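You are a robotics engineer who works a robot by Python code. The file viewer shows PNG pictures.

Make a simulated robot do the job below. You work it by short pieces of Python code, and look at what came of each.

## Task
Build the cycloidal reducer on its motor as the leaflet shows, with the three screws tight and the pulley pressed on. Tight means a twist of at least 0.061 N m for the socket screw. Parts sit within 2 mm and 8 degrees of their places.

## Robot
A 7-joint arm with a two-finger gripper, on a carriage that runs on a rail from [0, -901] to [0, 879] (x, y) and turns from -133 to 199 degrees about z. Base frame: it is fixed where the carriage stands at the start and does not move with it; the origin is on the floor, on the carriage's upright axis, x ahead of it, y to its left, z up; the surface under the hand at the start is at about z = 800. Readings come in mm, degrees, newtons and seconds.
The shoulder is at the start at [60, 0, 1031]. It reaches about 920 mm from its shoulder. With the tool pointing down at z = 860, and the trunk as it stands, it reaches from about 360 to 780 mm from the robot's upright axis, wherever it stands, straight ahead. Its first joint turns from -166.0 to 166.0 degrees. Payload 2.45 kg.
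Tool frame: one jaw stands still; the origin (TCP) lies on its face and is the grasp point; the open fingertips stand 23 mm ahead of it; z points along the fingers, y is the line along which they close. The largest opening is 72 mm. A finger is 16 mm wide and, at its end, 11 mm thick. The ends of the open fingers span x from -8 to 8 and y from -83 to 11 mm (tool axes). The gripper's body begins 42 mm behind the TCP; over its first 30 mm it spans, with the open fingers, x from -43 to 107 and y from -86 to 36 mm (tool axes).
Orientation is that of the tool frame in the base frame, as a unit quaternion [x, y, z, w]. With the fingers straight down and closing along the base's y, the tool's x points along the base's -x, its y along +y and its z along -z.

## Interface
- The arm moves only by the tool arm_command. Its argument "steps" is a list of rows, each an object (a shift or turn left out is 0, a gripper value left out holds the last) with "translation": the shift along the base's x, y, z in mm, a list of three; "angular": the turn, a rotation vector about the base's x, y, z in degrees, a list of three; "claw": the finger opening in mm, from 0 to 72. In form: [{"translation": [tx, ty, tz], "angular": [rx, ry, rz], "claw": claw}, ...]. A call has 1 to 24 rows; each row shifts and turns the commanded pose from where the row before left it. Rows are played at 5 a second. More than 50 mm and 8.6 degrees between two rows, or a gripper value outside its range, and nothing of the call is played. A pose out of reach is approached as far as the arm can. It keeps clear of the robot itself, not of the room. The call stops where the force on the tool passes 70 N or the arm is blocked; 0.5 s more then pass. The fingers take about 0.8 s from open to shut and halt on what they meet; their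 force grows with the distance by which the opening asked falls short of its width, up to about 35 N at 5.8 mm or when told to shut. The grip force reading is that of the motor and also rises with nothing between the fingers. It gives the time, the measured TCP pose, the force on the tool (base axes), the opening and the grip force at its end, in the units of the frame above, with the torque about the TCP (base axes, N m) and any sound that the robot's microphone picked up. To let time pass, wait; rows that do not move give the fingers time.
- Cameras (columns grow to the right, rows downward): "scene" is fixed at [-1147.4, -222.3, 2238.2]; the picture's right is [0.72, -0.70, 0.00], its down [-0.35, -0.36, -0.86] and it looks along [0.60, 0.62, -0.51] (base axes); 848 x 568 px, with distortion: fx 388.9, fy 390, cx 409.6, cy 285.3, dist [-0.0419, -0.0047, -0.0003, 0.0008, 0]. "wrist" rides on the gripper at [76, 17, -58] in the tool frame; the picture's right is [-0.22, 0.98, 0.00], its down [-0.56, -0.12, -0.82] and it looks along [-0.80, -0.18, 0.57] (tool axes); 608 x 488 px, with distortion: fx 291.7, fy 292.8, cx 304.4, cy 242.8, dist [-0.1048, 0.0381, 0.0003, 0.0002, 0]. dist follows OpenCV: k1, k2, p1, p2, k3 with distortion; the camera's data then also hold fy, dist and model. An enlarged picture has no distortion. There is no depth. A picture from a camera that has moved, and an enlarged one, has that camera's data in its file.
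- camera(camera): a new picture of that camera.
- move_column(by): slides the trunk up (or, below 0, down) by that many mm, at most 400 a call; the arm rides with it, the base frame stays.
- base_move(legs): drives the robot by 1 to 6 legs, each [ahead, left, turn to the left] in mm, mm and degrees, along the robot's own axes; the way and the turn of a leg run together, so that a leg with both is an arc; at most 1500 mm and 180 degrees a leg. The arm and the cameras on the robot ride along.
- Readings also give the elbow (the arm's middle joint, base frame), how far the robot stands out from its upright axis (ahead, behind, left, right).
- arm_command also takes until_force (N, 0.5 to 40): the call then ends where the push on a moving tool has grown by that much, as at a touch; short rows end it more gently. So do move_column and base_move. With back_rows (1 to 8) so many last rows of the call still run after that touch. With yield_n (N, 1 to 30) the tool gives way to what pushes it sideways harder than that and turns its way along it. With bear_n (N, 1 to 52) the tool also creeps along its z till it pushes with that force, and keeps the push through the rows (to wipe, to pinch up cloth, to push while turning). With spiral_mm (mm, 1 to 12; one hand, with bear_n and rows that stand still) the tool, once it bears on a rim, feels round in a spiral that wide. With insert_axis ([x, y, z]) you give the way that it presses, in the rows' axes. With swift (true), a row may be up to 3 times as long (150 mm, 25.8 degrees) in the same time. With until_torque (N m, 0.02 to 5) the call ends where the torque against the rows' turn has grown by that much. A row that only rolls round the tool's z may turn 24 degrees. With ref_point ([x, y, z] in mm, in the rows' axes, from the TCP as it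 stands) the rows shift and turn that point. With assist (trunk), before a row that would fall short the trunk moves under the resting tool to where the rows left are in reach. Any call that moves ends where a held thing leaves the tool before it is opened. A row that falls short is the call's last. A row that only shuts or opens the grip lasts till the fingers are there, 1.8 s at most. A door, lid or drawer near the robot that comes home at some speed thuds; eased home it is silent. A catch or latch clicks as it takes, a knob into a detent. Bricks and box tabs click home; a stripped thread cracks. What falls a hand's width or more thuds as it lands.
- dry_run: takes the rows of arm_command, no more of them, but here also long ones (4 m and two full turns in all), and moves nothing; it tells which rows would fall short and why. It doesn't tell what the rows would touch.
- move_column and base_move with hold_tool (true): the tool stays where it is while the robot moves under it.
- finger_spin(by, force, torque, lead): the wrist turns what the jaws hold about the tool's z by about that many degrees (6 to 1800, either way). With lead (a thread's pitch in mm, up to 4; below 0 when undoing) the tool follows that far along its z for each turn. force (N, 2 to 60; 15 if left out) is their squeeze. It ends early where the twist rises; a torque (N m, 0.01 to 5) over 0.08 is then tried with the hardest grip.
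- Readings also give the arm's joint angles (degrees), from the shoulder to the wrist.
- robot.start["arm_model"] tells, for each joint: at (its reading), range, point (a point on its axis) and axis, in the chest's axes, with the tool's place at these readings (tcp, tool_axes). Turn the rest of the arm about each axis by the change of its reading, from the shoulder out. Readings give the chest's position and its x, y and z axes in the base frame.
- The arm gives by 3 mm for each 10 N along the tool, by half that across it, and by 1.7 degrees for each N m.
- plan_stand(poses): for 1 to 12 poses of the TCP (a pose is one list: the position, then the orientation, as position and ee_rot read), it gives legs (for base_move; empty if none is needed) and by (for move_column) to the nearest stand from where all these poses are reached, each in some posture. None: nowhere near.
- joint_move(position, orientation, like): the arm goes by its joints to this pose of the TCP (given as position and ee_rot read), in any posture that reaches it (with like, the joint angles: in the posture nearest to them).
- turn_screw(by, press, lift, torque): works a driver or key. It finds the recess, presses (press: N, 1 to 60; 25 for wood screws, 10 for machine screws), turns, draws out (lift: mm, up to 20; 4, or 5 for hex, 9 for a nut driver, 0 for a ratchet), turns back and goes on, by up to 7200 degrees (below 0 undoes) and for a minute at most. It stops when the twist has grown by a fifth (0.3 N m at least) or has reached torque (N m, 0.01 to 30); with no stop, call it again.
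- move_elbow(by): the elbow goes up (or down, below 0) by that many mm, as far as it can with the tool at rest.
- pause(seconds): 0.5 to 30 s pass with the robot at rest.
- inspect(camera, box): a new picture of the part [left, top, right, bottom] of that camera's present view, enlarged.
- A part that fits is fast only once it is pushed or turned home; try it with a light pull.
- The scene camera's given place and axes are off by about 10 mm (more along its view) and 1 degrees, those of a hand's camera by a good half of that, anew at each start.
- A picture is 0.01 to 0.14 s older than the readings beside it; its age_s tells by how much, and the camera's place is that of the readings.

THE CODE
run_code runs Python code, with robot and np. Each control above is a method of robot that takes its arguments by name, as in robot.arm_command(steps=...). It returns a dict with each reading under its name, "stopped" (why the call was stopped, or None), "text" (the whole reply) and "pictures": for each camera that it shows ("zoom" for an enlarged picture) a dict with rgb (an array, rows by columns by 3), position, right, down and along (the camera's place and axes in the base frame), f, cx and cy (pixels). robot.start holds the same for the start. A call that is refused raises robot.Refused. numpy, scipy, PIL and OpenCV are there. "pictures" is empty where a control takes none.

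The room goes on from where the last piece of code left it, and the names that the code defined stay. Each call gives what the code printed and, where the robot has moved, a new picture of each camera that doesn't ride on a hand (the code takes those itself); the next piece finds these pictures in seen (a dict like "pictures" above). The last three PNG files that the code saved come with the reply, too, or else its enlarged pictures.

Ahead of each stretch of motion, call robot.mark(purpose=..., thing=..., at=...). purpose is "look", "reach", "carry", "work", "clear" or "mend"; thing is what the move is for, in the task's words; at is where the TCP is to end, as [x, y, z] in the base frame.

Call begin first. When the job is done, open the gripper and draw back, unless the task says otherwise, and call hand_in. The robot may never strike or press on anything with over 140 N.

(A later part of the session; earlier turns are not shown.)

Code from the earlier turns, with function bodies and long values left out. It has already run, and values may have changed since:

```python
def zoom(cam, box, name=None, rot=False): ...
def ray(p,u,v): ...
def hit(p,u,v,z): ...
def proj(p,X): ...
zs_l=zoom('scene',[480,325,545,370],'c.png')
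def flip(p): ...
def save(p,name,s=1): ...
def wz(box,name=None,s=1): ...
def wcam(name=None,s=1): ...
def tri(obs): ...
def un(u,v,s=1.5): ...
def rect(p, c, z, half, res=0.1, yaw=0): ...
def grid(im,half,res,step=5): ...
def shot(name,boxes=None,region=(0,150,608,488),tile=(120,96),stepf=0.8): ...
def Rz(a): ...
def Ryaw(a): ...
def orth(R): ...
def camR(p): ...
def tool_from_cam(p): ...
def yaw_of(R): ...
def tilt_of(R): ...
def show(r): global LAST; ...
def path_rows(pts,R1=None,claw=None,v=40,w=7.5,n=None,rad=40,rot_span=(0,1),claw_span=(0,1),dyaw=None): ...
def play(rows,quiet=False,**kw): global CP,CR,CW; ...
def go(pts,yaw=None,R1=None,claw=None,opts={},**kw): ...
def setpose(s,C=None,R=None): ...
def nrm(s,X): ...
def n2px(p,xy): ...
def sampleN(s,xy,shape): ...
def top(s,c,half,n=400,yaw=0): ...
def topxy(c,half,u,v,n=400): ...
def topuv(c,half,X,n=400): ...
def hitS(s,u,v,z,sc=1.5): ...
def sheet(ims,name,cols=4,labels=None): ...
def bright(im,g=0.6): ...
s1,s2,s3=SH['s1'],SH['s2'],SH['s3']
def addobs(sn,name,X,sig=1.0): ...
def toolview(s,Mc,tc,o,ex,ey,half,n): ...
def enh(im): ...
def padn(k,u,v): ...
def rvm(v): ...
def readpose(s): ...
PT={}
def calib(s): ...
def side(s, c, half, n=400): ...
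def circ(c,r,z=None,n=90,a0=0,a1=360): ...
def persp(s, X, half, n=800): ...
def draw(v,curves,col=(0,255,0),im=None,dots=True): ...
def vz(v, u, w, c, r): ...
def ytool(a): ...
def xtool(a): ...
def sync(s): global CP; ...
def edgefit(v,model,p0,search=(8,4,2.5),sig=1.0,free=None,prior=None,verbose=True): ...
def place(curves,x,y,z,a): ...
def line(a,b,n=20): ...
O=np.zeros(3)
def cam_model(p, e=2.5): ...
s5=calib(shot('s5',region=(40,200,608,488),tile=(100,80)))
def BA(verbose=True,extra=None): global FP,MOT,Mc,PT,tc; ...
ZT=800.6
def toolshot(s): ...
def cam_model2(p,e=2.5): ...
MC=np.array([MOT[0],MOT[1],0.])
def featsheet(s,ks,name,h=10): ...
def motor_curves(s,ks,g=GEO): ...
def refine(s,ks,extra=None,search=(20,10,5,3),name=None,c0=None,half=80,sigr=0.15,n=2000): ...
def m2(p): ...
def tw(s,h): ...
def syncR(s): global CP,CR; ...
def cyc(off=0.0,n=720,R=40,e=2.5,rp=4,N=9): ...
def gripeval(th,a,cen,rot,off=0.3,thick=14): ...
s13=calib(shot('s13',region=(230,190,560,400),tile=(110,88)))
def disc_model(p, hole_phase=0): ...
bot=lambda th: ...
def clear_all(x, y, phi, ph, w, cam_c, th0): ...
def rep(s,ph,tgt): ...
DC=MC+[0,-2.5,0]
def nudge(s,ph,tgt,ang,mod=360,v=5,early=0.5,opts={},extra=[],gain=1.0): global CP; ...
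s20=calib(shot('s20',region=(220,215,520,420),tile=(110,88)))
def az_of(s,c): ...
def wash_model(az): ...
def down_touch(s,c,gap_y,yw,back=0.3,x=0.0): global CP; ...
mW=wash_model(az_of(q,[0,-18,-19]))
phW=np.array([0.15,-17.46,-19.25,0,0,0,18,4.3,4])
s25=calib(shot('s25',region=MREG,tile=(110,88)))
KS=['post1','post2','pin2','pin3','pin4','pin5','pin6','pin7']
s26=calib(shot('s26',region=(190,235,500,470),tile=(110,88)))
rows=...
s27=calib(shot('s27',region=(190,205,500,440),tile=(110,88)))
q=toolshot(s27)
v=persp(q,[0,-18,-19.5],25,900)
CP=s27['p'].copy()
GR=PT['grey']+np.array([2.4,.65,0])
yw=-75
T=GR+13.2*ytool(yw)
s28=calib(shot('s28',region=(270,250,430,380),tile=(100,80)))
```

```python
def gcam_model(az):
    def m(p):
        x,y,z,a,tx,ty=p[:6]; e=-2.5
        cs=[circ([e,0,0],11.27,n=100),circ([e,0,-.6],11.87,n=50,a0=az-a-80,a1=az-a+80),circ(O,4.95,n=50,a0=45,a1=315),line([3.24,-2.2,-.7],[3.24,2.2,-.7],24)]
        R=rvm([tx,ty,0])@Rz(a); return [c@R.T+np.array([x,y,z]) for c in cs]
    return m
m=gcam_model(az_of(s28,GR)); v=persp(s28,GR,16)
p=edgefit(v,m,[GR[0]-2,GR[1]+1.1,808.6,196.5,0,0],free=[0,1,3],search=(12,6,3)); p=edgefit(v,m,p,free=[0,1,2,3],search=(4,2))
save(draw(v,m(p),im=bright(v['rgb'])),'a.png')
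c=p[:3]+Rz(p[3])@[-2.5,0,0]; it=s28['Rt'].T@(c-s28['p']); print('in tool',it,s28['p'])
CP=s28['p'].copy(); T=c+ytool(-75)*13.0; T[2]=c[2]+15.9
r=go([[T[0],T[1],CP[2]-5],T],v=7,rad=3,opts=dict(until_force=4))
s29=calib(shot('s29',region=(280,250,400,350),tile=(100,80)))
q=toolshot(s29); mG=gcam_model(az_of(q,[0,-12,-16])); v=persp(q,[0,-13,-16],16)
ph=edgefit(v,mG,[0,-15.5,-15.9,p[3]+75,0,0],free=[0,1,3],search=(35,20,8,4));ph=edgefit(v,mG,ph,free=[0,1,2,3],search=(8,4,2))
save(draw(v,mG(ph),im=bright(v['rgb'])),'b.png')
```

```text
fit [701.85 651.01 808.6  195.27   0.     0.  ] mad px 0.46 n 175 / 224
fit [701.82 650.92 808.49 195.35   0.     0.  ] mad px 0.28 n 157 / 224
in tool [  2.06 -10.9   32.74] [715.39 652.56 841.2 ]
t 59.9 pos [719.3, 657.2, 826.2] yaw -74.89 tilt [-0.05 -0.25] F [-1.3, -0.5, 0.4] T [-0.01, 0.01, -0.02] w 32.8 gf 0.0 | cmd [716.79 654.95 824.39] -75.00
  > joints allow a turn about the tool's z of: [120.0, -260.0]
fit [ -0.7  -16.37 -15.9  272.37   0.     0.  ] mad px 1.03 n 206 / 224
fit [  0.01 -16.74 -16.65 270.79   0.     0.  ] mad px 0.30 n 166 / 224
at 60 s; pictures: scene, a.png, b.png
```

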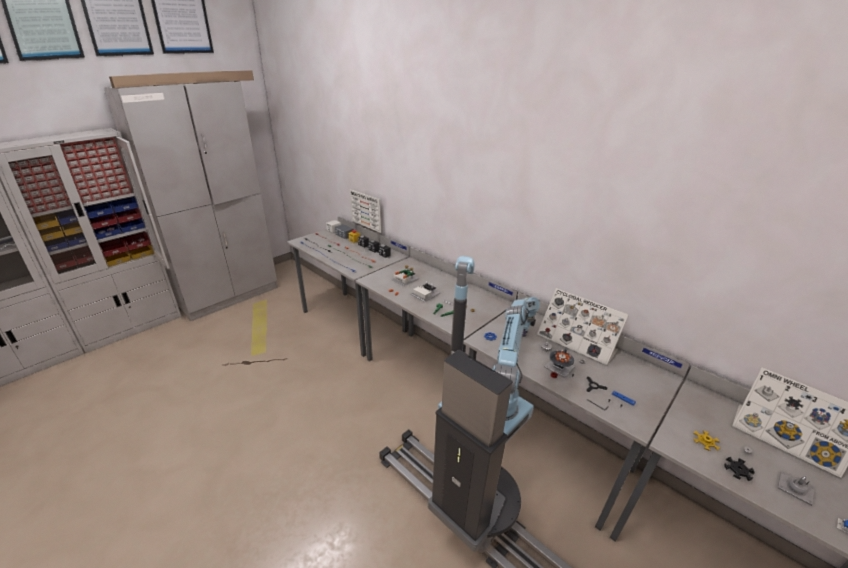

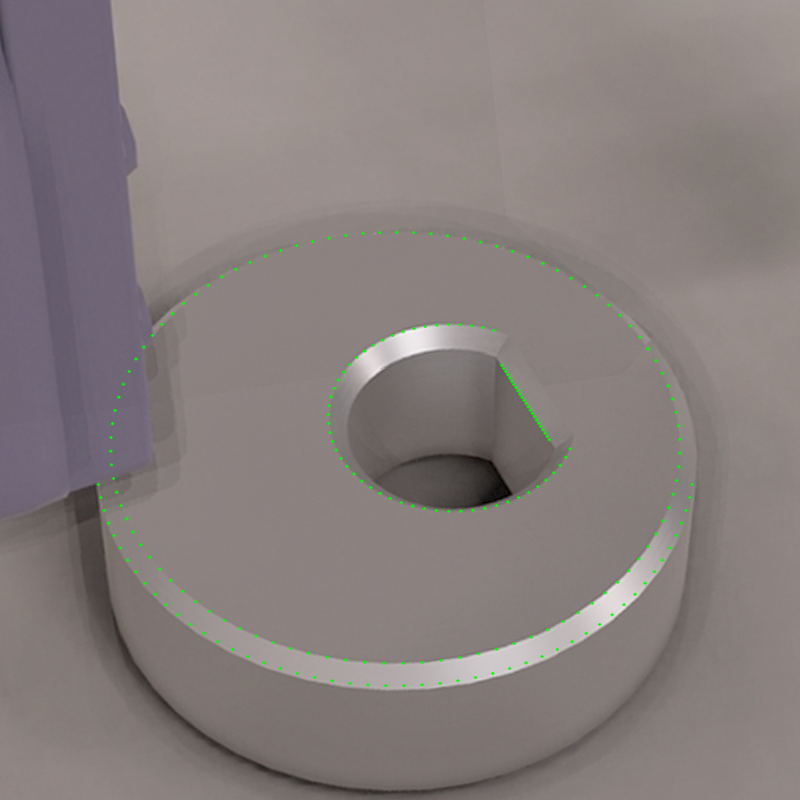

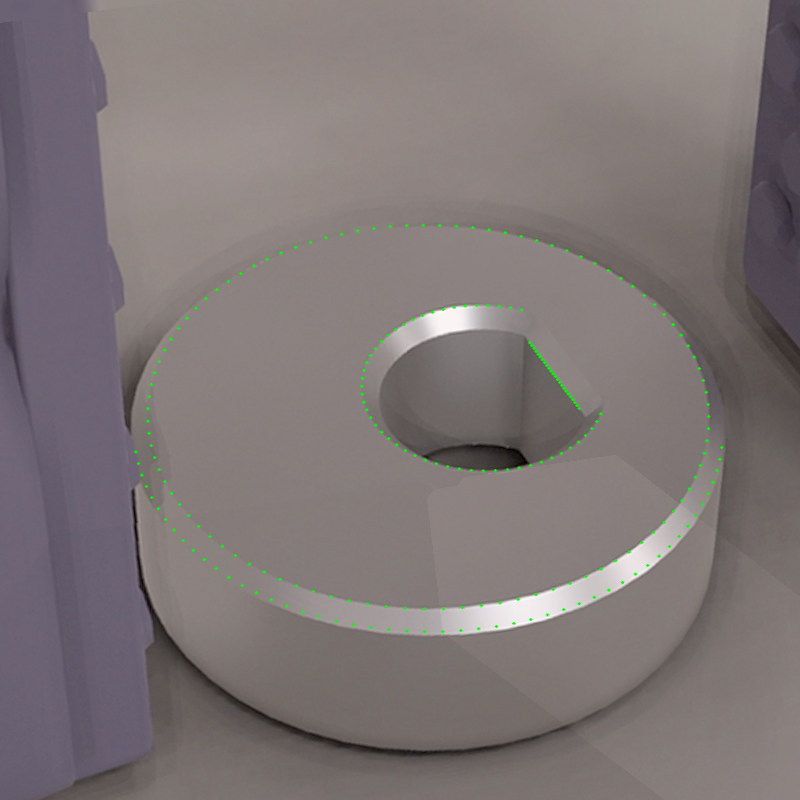

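```python
CP=s29['p'].copy()
r=play([{'translation':(ytool(-75)*-1.0+[0,0,-0.7]).tolist()},{'claw':0}])
s30=calib(shot('s30',region=(280,250,400,350),tile=(100,80)))
q=toolshot(s30); v=persp(q,[0,-11.3,-16],16)
ph=edgefit(v,mG,[0,-13.75,-16,270.5,0,0],free=[0,1,3],search=(35,20,8,4));ph30=edgefit(v,mG,ph,free=[0,1,2,3],search=(8,4,2))
assert r['width']>21.5 and ph30[2]>-17
yw=(-90-ph30[3]+180)%360-180
T=MC+[0,0,896.5+8]-Rz(yw)@ph30[:3]; print(T,yw)
robot.mark(purpose='carry',thing='grey cam',at=(T-[0,0,18]).tolist())
r=go([[CP[0],CP[1],890],[660,540,942],[T[0],T[1],942],T],yaw=yw,rad=45,v=36,rot_span=(0.12,0.9))
s31=calib(shot('s31',region=(190,225,500,450),tile=(110,88))); save(s31['full'],'b.png',1.5)
q=toolshot(s31); v=persp(q,[0,-11.3,-16],16); ph31=edgefit(v,mG,ph30,free=[0,1,2,3],search=(8,4,2)); save(draw(v,mG(ph31),im=bright(v['rgb'])),'c.png')
KS=['post0','post2','pin4','pin5','pin6','pin7','pin8']
v=refine(s31,KS,name='a.png'); d,a=rep(s31,ph31,MC)
```

```text
t 60.8 pos [717.2, 655.5, 824.8] yaw -74.89 tilt [-0.05 -0.25] F [0.3, 0.5, 0.8] T [-0.02, 0.02, 0.0] w 22.1 gf 35.0 | cmd [717.34 655.71 824.93] -75.00
  > joints allow a turn about the tool's z of: [120.0, -260.0]
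fit [  0.41 -14.01 -16.   272.01   0.     0.  ] mad px 1.02 n 163 / 224
fit [ -0.31 -13.63 -15.26 270.65   0.     0.  ] mad px 0.31 n 151 / 224
[578.13 372.44 919.76] -0.6526078580830585
t 64.4 pos [580.9, 372.4, 922.8] yaw -0.80 tilt [ 0.11 -0.  ] F [-0.5, 0.2, 0.4] T [-0.02, -0.04, 0.0] w 22.1 gf 34.6 | cmd [578.13 372.44 919.76] -0.65
  > joints allow a turn about the tool's z of: [300.0, -190.0]
fit [ -0.22 -13.63 -15.3  270.73   0.     0.  ] mad px 0.26 n 156 / 224
fit [-0.07  0.3   0.63 -0.09 -0.03 -0.01] mad px 0.28 n 545 / 650
tool [580.49 371.15 921.97] yaw -0.78 tilt [0.16 0.07] vs reading [ 0.09 -0.35 -0.61]
off [  2.46  -1.27 906.66] angle 269.94 part tilt [-0.16 -0.07]
at 64 s; pictures: scene, b.png, c.png, a.png
```

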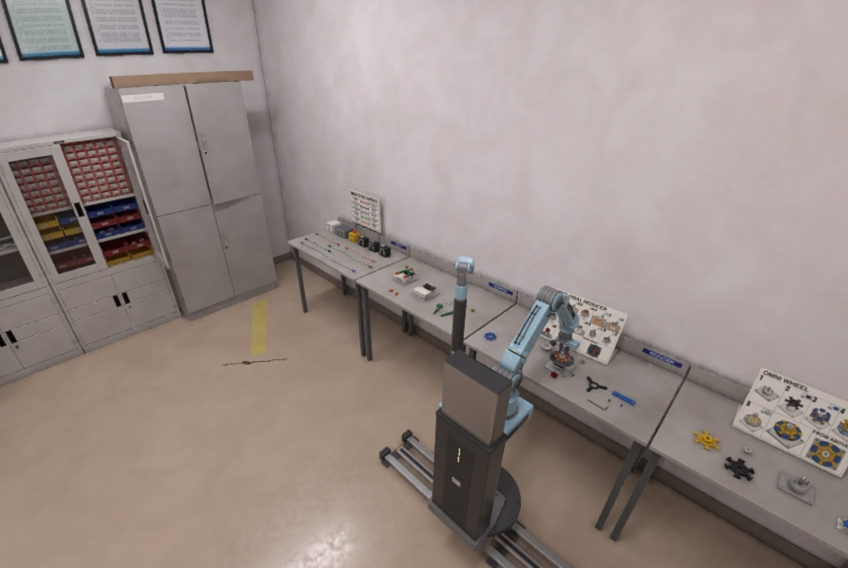

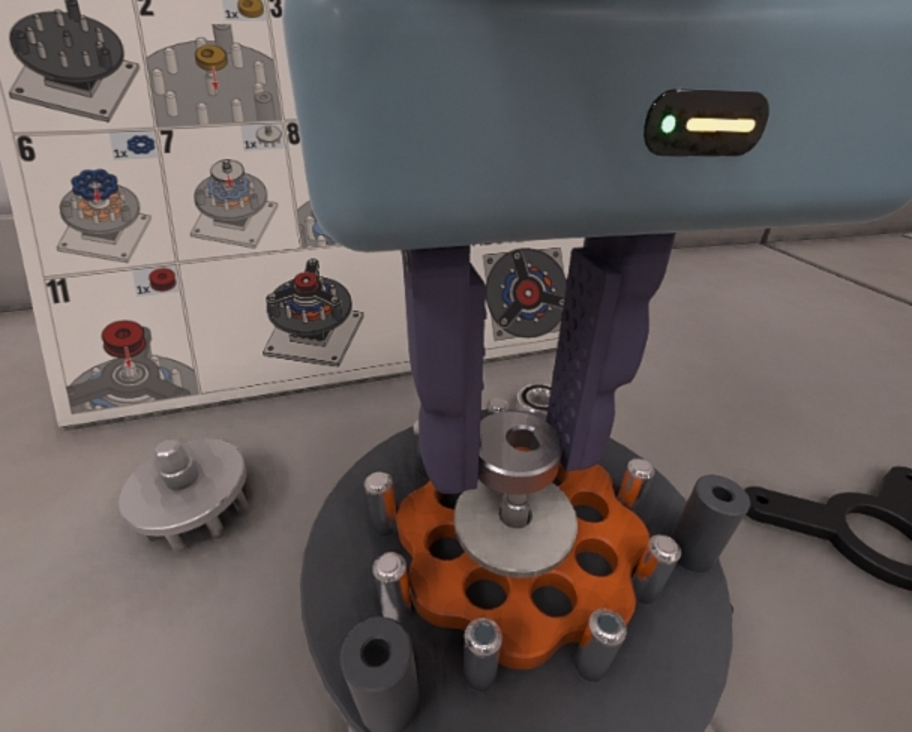

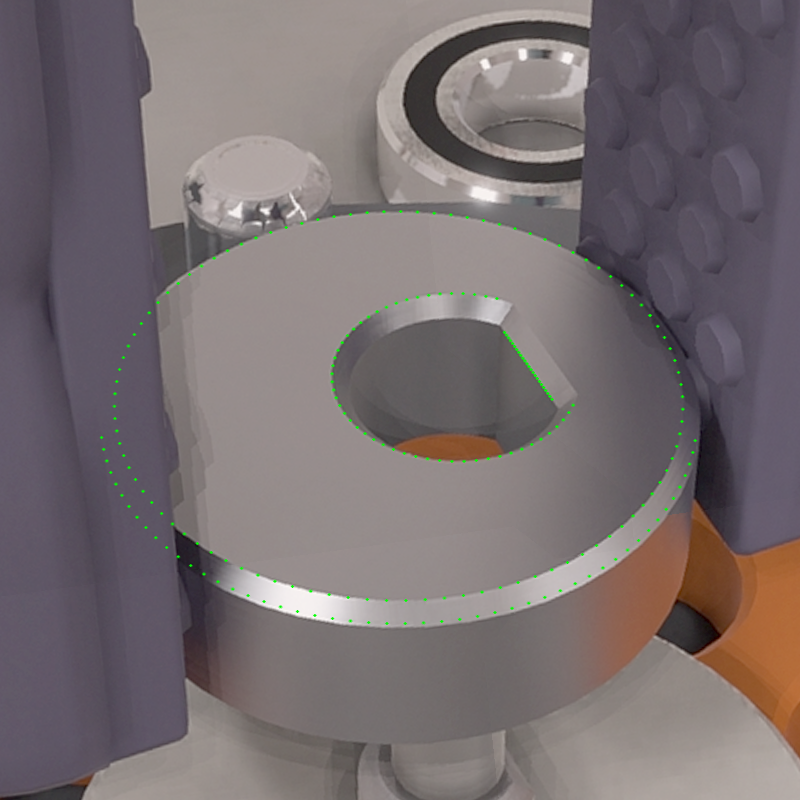

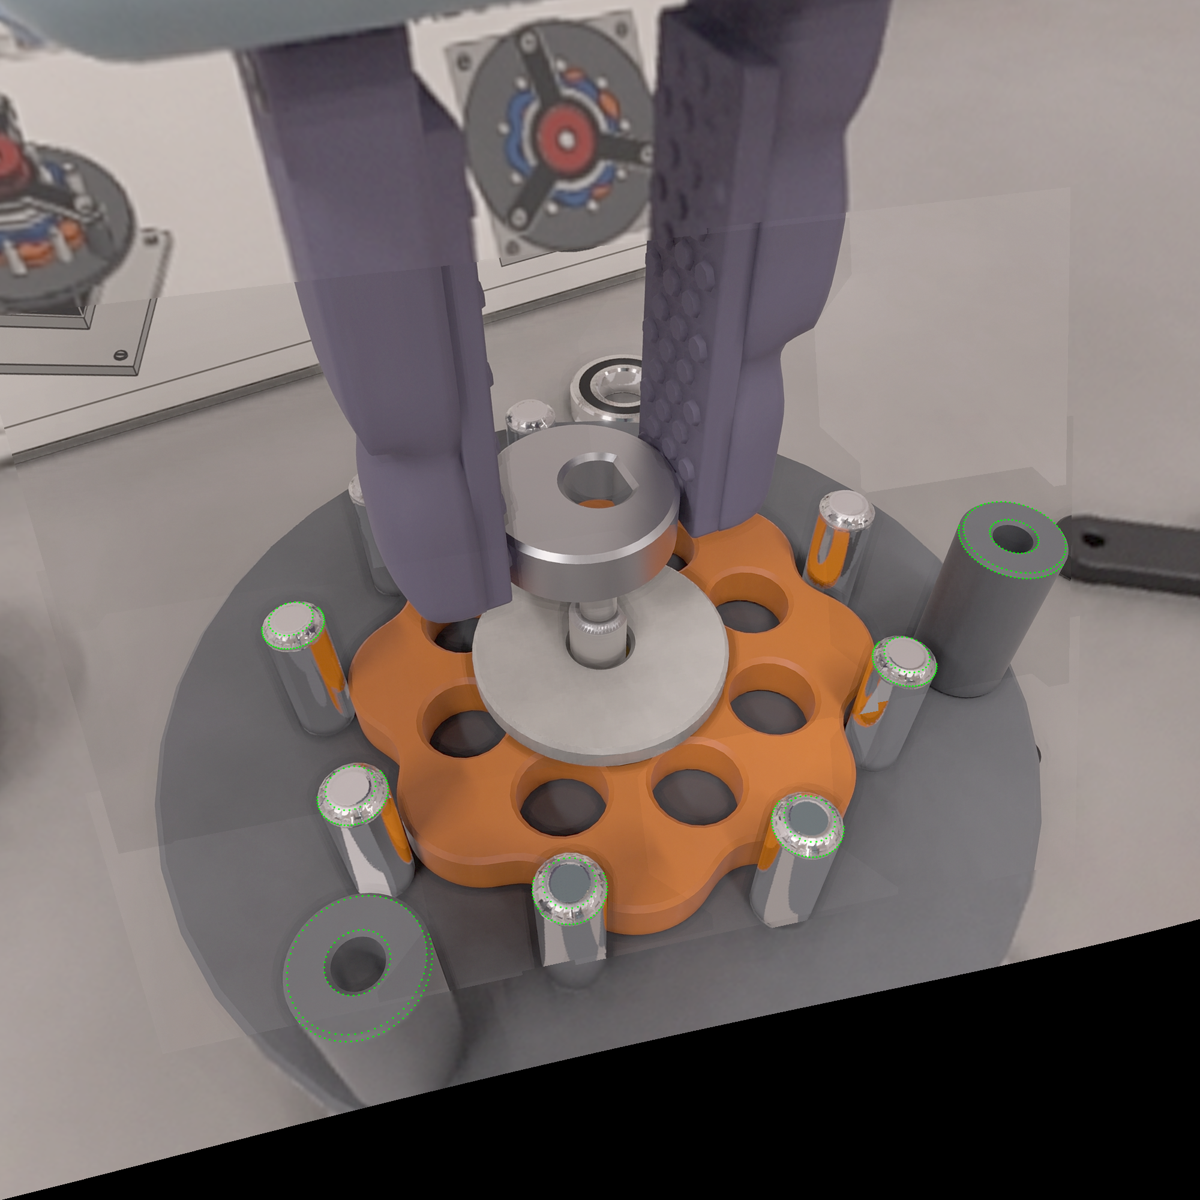

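```python
def shaft_curves(a):
    return place([circ([0,0,0],4,n=40,a0=42,a1=318),line([3,-2.6,0],[3,2.6,0],15)],MC[0],MC[1],885.3,a)+[circ(MC,2.5,891.0,n=30)]
ims=[]
for s in (s20,s27,s31,s5):
    v=persp(s,MC+[0,0,885],9,600); ims.append(draw(v,shaft_curves(-90),im=bright(v['rgb'])))
sheet(ims,'a.png',2,['s20','s27','s31','s5'])
v=persp(s20,DC+[0,0,874.6],16)
def m(p): return [circ(p[:3],11.27,n=100)]
p=edgefit(v,m,[DC[0]-.2,DC[1],874.6],free=[0,1],search=(8,4,2)); print(p-MC); save(draw(v,m(p),im=bright(v['rgb'])),'b.png')
```

```text
fit [577.27 356.45 874.6 ] mad px 0.38 n 85 / 100
[ -0.4   -2.37 874.6 ]
at 64 s; pictures: a.png, b.png
```

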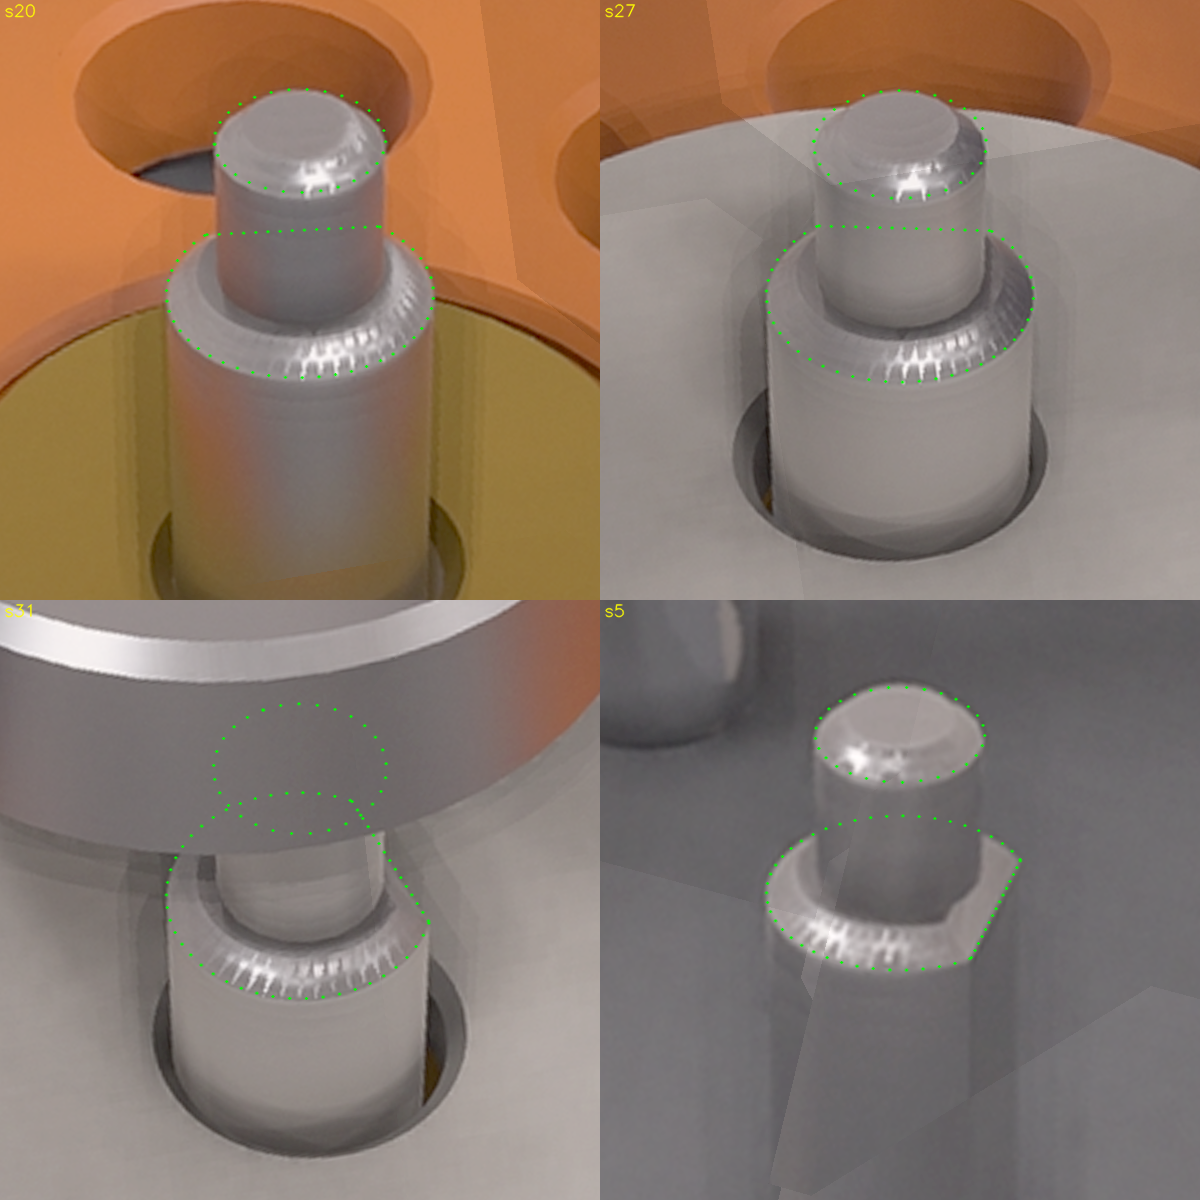

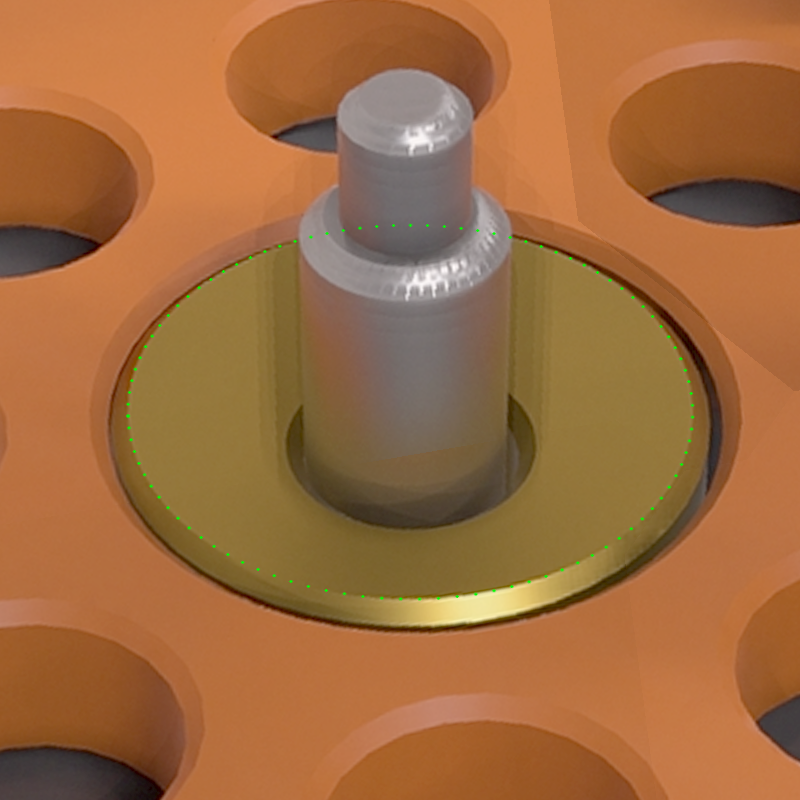

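```python
s31['tiles']+=[wz([70,280,180,368]),wz([70,300,180,388]),wz([490,280,608,380]),wz([490,330,608,425])]
r=nudge(s31,ph31,MC+[0,0,887.8+8],-90,v=4,early=.45,gain=0.75,opts=dict(until_force=3))
s32=calib(shot('s32',region=(200,255,500,460),tile=(110,88))); v=refine(s32,KS); d,a=rep(s32,ph31,MC)
save(bright(persp(s32,MC+[0,0,890],20)['rgb']),'a.png')
```

```text
off [ 2.46 -1.27 10.86] angle 269.94 part tilt [-0.16 -0.07]
t 66.0 pos [578.1, 373.7, 913.7] yaw -0.34 tilt [ 0.11 -0.11] F [0.3, 0.9, 0.2] T [0.0, -0.01, -0.01] w 22.1 gf 34.8 | cmd [578.1 373.7 913.7] -0.60
STOPPED: stopped in row 5: the force on the tool changed by as much as was asked; the commanded pose now lies on the row's line, as far along as the tool got
  > joints allow a turn about the tool's z of: [300.0, -190.0]
  > stopped in row 5: the force on the tool changed by as much as was asked; the commanded pose now lies on the row's line, as far along as the tool got
fit [-0.17  0.73  0.2  -0.13  0.03 -0.03] mad px 0.29 n 577 / 650
tool [577.51 373.27 913.43] yaw -0.31 tilt [0.15 0.06] vs reading [ 0.15 -0.79 -0.17]
off [ -0.41   0.84 898.12] angle 270.42 part tilt [-0.15 -0.06]
at 66 s; pictures: scene, a.png
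```

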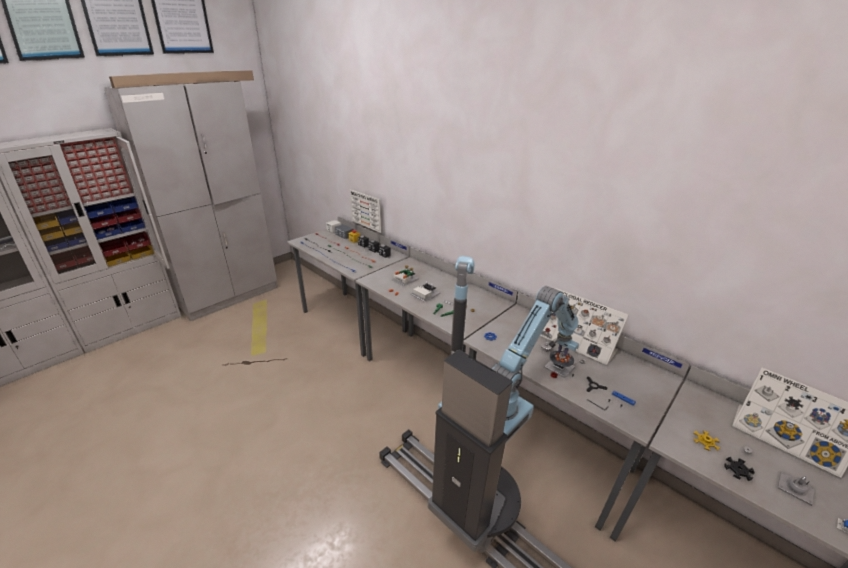

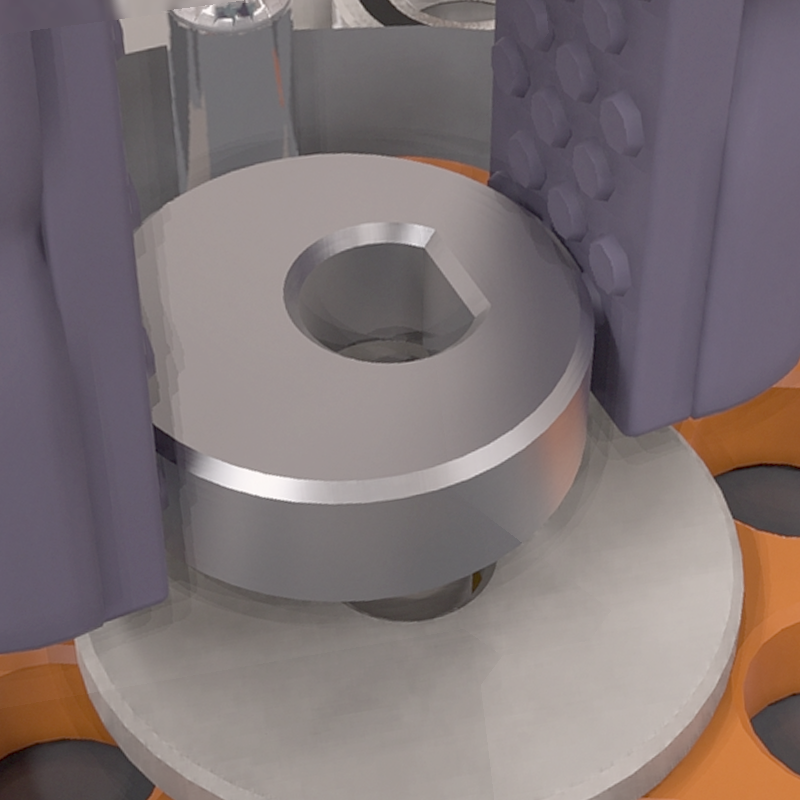

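```python
CP=s32['p'].copy()
rows=[{'translation':[0.25,-0.65,0]}]+[{'translation':[0,0,-1.5]}]*4+[{'translation':[0,0,-2.2]}]*2+[{'translation':[0,0,-0.8]}]*6
r=play(rows,until_force=7)
s33=calib(shot('s33',region=(200,225,500,440),tile=(110,88))); v=refine(s33,KS,name='a.png')
q=toolshot(s33); v=persp(q,[0,-11.3,-16],16); ph33=edgefit(v,mG,ph31,free=[0,1,2,3],search=(8,4,2)); d,a=rep(s33,ph33,MC)
```

```text
t 69.1 pos [578.0, 373.3, 901.4] yaw -0.34 tilt [ 0.23 -0.12] F [0.9, -0.3, 0.8] T [0.02, -0.03, 0.01] w 22.1 gf 34.9 | cmd [578.  373.3 901.4] -0.60
STOPPED: stopped in row 13: the force on the tool changed by as much as was asked; the commanded pose now lies on the row's line, as far along as the tool got
  > joints allow a turn about the tool's z of: [300.0, -190.0]
  > stopped in row 13: the force on the tool changed by as much as was asked; the commanded pose now lies on the row's line, as far along as the tool got
fit [-0.66  0.49 -0.29 -0.1  -0.01 -0.05] mad px 0.46 n 564 / 650
tool [577.78 372.16 901.72] yaw -0.30 tilt [0.17 0.04] vs reading [ 0.66 -0.51  0.32]
fit [ -0.28 -13.6  -15.23 270.82   0.     0.  ] mad px 0.26 n 154 / 224
off [ -0.2   -0.25 886.48] angle 270.53 part tilt [-0.17 -0.04]
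at 69 s; pictures: scene, a.png
```

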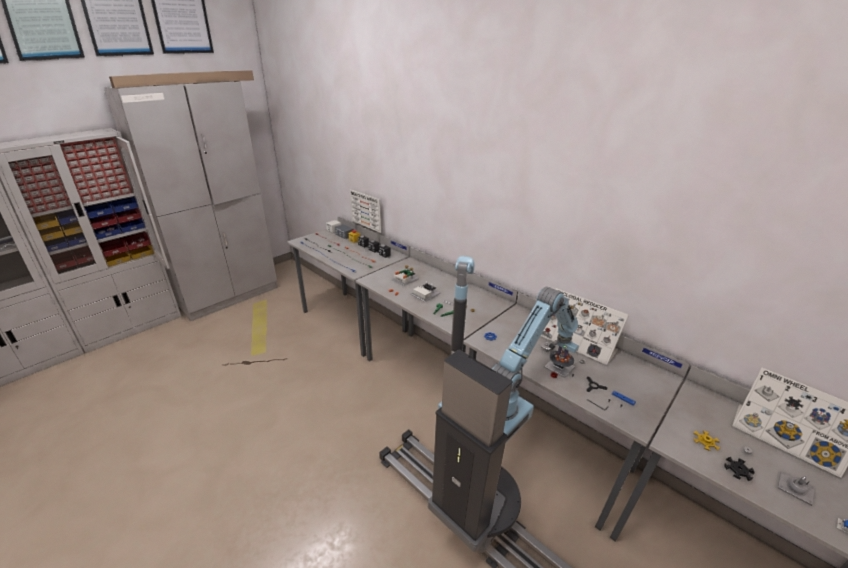

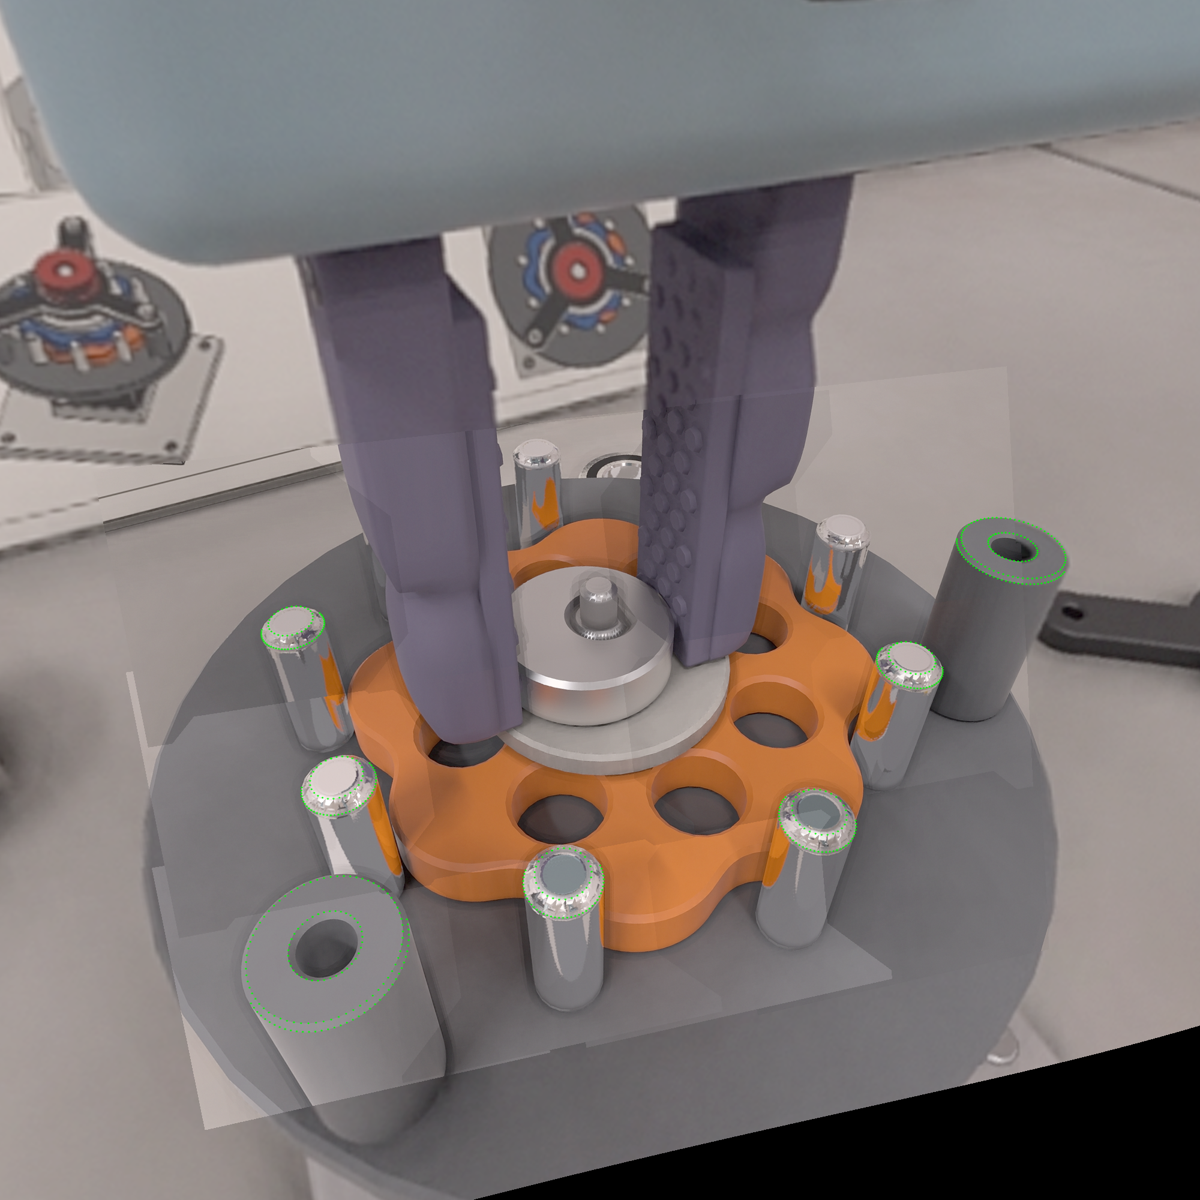

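```python
def blue_model(p): return disc_model(p,22.5)
zt=783.
co=hit(zs_l,413,337,zt); cb=hit(zs_l,143,139,zt)
po=edgefit(zs_l,disc_model,[co[0],co[1],zt,-18,0,0,.5,23,6,12.3],free=[0,1,3],search=(4,3,2))
best=None
for a0 in range(0,45,9):
    pb=edgefit(zs_l,blue_model,[cb[0],cb[1],zt,a0,0,0,.5,23,6,12.3],free=[0,1,3],search=(4,3,2))
save(draw(zs_l,blue_model(pb),im=draw(zs_l,disc_model(po)))[60:420,30:530],'a.png',2)
```

```text
fit [473.54 605.32 783.   -16.88   0.     0.     0.5   23.     6.    12.3 ] mad px 0.26 n 770 / 770
fit [502.34 775.14 783.     0.78   0.     0.     0.5   23.     6.    12.3 ] mad px 1.11 n 330 / 770
fit [505.47 777.32 783.    18.75   0.     0.     0.5   23.     6.    12.3 ] mad px 0.56 n 423 / 770
fit [505.97 777.63 783.    20.69   0.     0.     0.5   23.     6.    12.3 ] mad px 0.27 n 765 / 770
fit [505.97 777.63 783.    20.71   0.     0.     0.5   23.     6.    12.3 ] mad px 0.27 n 765 / 770
fit [501.93 774.58 783.    38.08   0.     0.     0.5   23.     6.    12.3 ] mad px 0.97 n 347 / 770
at 69 s; pictures: a.png
```

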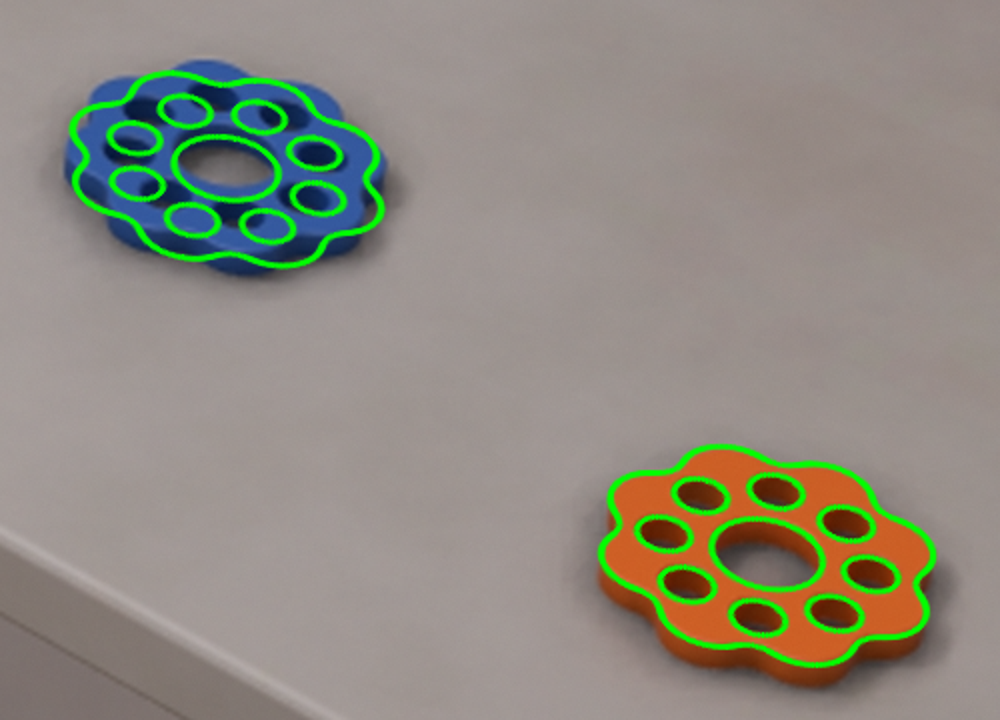

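```python
CP=s33['p'].copy(); CR=Ryaw(-0.5)
robot.mark(purpose='clear',thing='grey cam',at=[578,373,935])
r=play([{'claw':28},{'translation':(ytool(0)*1.2+[0,0,0.8]).tolist()}]+[{'translation':[0,0,z]} for z in (5,11,16)])
BD=np.array([531.5,785.5,808.6]); yw=42.7
T=BD+22.0*xtool(yw)+32.5*ytool(yw); T[2]=808.6+23+12
robot.mark(purpose='reach',thing='blue disc',at=[T[0],T[1],826])
r=go([[CP[0],CP[1],950],[T[0]+10,T[1]-60,935],[T[0],T[1],880],T],yaw=yw,claw=70,v=45,rad=50,claw_span=(0.2,1),rot_span=(0.03,.85))
s34=calib(shot('s34',region=(280,215,480,380),tile=(110,88)))
v=persp(s34,BD,50,1200)
p=edgefit(v,blue_model,[BD[0],BD[1],808.6,20.2,0,0,.5,23,6,12.3],free=[0,1,3],search=(40,25,15,8,4))
p=edgefit(v,blue_model,p,free=[0,1,2,3,4,5],search=(4,3,2)); pB=p.copy()
save(draw(v,blue_model(p),im=bright(v['rgb'])),'a.png')
print('in tool',s34['Rt'].T@(p[:3]-s34['p']),p[3]-yaw_of(s34['Rt']),s34['p'],tilt_of(s34['Rt']))
```

```text
t 70.8 pos [577.2, 375.0, 934.6] yaw -0.34 tilt [ 0.23 -0.12] F [-0.4, -0.2, -0.2] T [-0.02, -0.02, -0.01] w 28.6 gf 0.0 | cmd [577.78 373.36 934.52] -0.50
  > joints allow a turn about the tool's z of: [300.0, -190.0]
t 74.0 pos [492.9, 795.0, 841.6] yaw 42.71 tilt [0.21 0.08] F [0.0, 0.3, -0.2] T [-0.03, 0.02, 0.03] w 69.5 gf 0.1 | cmd [493.29 794.46 843.6 ] 42.70
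  > joints allow a turn about the tool's z of: [280.0, -190.0]
fit [533.13 787.55 808.6   20.27   0.     0.     0.5   23.     6.    12.3 ] mad px 0.76 n 648 / 770
fit [532.85 787.52 808.89  20.27   0.03  -0.19   0.5   23.     6.    12.3 ] mad px 0.26 n 636 / 770
in tool [-24.69 -32.91  33.24] -22.397014617561194 [492.25 794.95 841.97] [0.24 0.06]
at 74 s; pictures: scene, a.png
```

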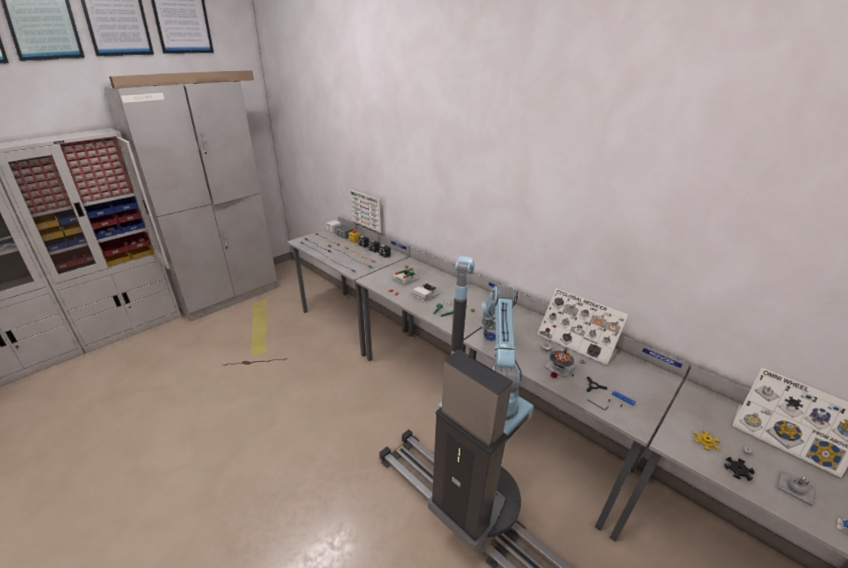

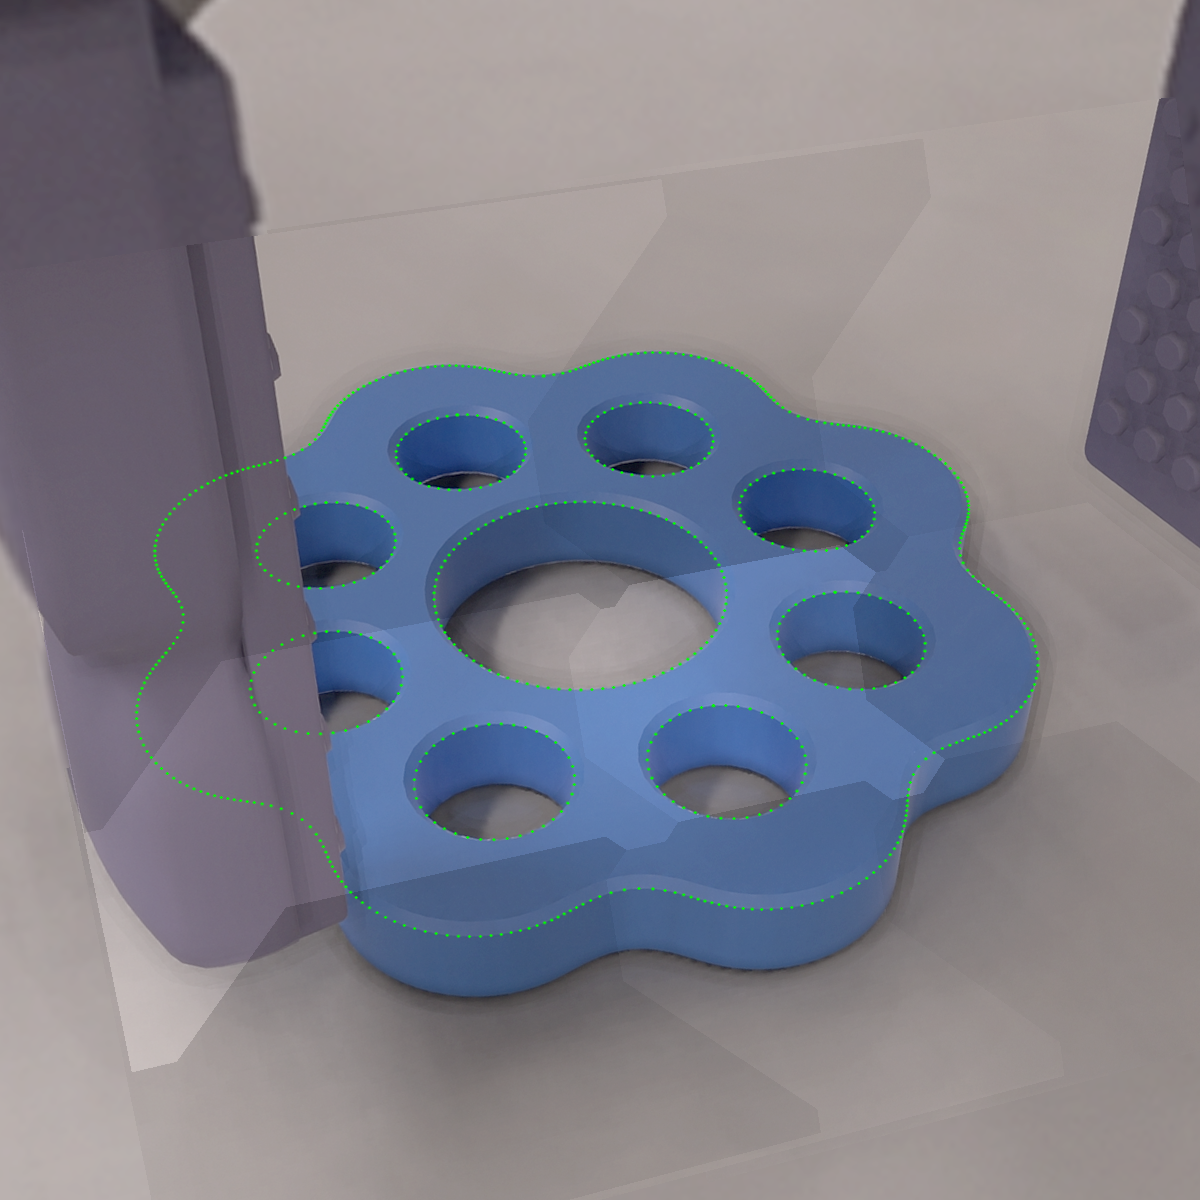

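```python
CP=s34['p'].copy()
T=CP+xtool(42.7)*(-2.0)+ytool(42.7)*(-0.9)
r=go([T+[0,0,-5],T+[0,0,-14.6]],v=6,rad=3)
s35=calib(shot('s35',region=(280,200,480,360),tile=(110,88)))
q=toolshot(s35); v=persp(q,[22,-31.5,-18.8],50,1200)
ph=edgefit(v,blue_model,[22.3,-31.7,-18.7,-22.4,0,0,.5,23,6,12.3],free=[0,1,2,3],search=(25,15,8,4))
ph=edgefit(v,blue_model,ph,free=[0,1,2,3,4,5],search=(3,2))
save(draw(v,blue_model(ph),im=bright(v['rgb'])),'a.png',.6)
```

```text
t 75.1 pos [495.1, 794.8, 830.1] yaw 42.56 tilt [0.28 0.23] F [-1.3, -0.6, -0.3] T [-0.02, -0.01, 0.01] w 69.5 gf 0.1 | cmd [494.33 795.64 827.37] 42.70
  > joints allow a turn about the tool's z of: [280.0, -190.0]
fit [ 23.47 -32.3  -20.59 -22.36   0.     0.     0.5   23.     6.    12.3 ] mad px 0.50 n 654 / 770
fit [ 23.44 -32.27 -20.57 -22.38  -0.01   0.04   0.5   23.     6.    12.3 ] mad px 0.48 n 641 / 770
at 75 s; pictures: scene, a.png
```

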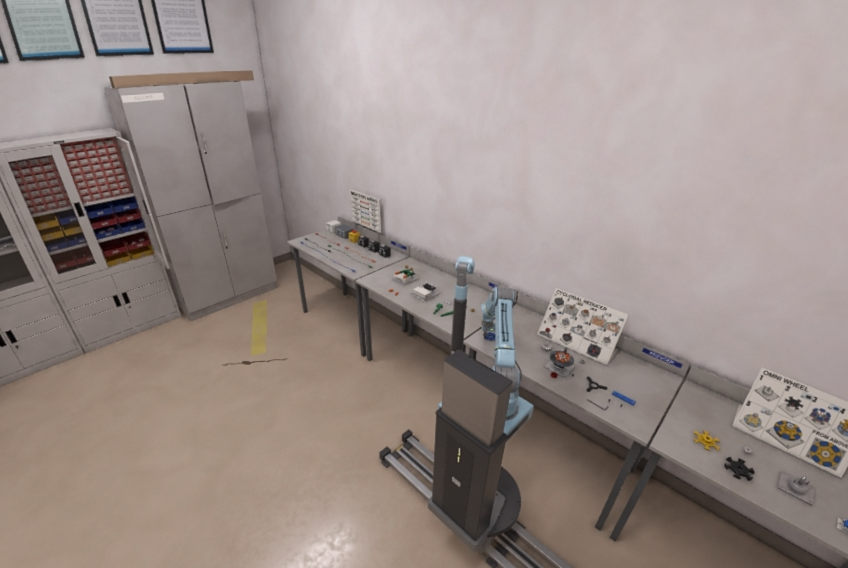

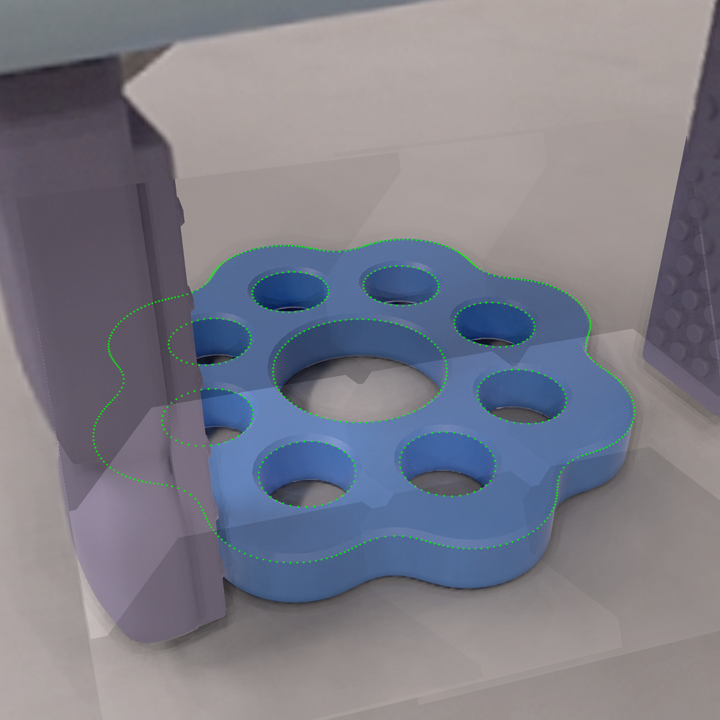

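```python
CP=s35['p'].copy()
d=xtool(42.7)*(-1.2)+ytool(42.7)*(-1.0)+[0,0,-1.9]
r=play([{'translation':(d/2).tolist()}]*2)
s36=calib(shot('s36',region=(280,200,480,360),tile=(110,88)))
q=toolshot(s36); v=persp(q,[22,-31.5,-18.8],50,1200)
ph=edgefit(v,blue_model,[22.3,-31.3,-18.7,-22.4,0,0,.5,23,6,12.3],free=[0,1,2,3],search=(25,15,8,4))
ph=edgefit(v,blue_model,ph,free=[0,1,2,3,4,5],search=(3,2))
save(draw(v,blue_model(ph),im=bright(v['rgb'])),'a.png',.6)
```

```text
t 75.8 pos [497.2, 795.9, 827.1] yaw 42.56 tilt [0.28 0.23] F [-0.1, 0.2, -0.5] T [-0.04, 0.02, 0.0] w 69.5 gf 0.0 | cmd [495.89 795.04 827.96] 42.70
  > joints allow a turn about the tool's z of: [280.0, -190.0]
fit [ 21.23 -31.48 -18.95 -22.35   0.     0.     0.5   23.     6.    12.3 ] mad px 0.50 n 656 / 770
fit [ 21.18 -31.45 -18.91 -22.35   0.01   0.06   0.5   23.     6.    12.3 ] mad px 0.48 n 633 / 770
at 76 s; pictures: scene, a.png
```

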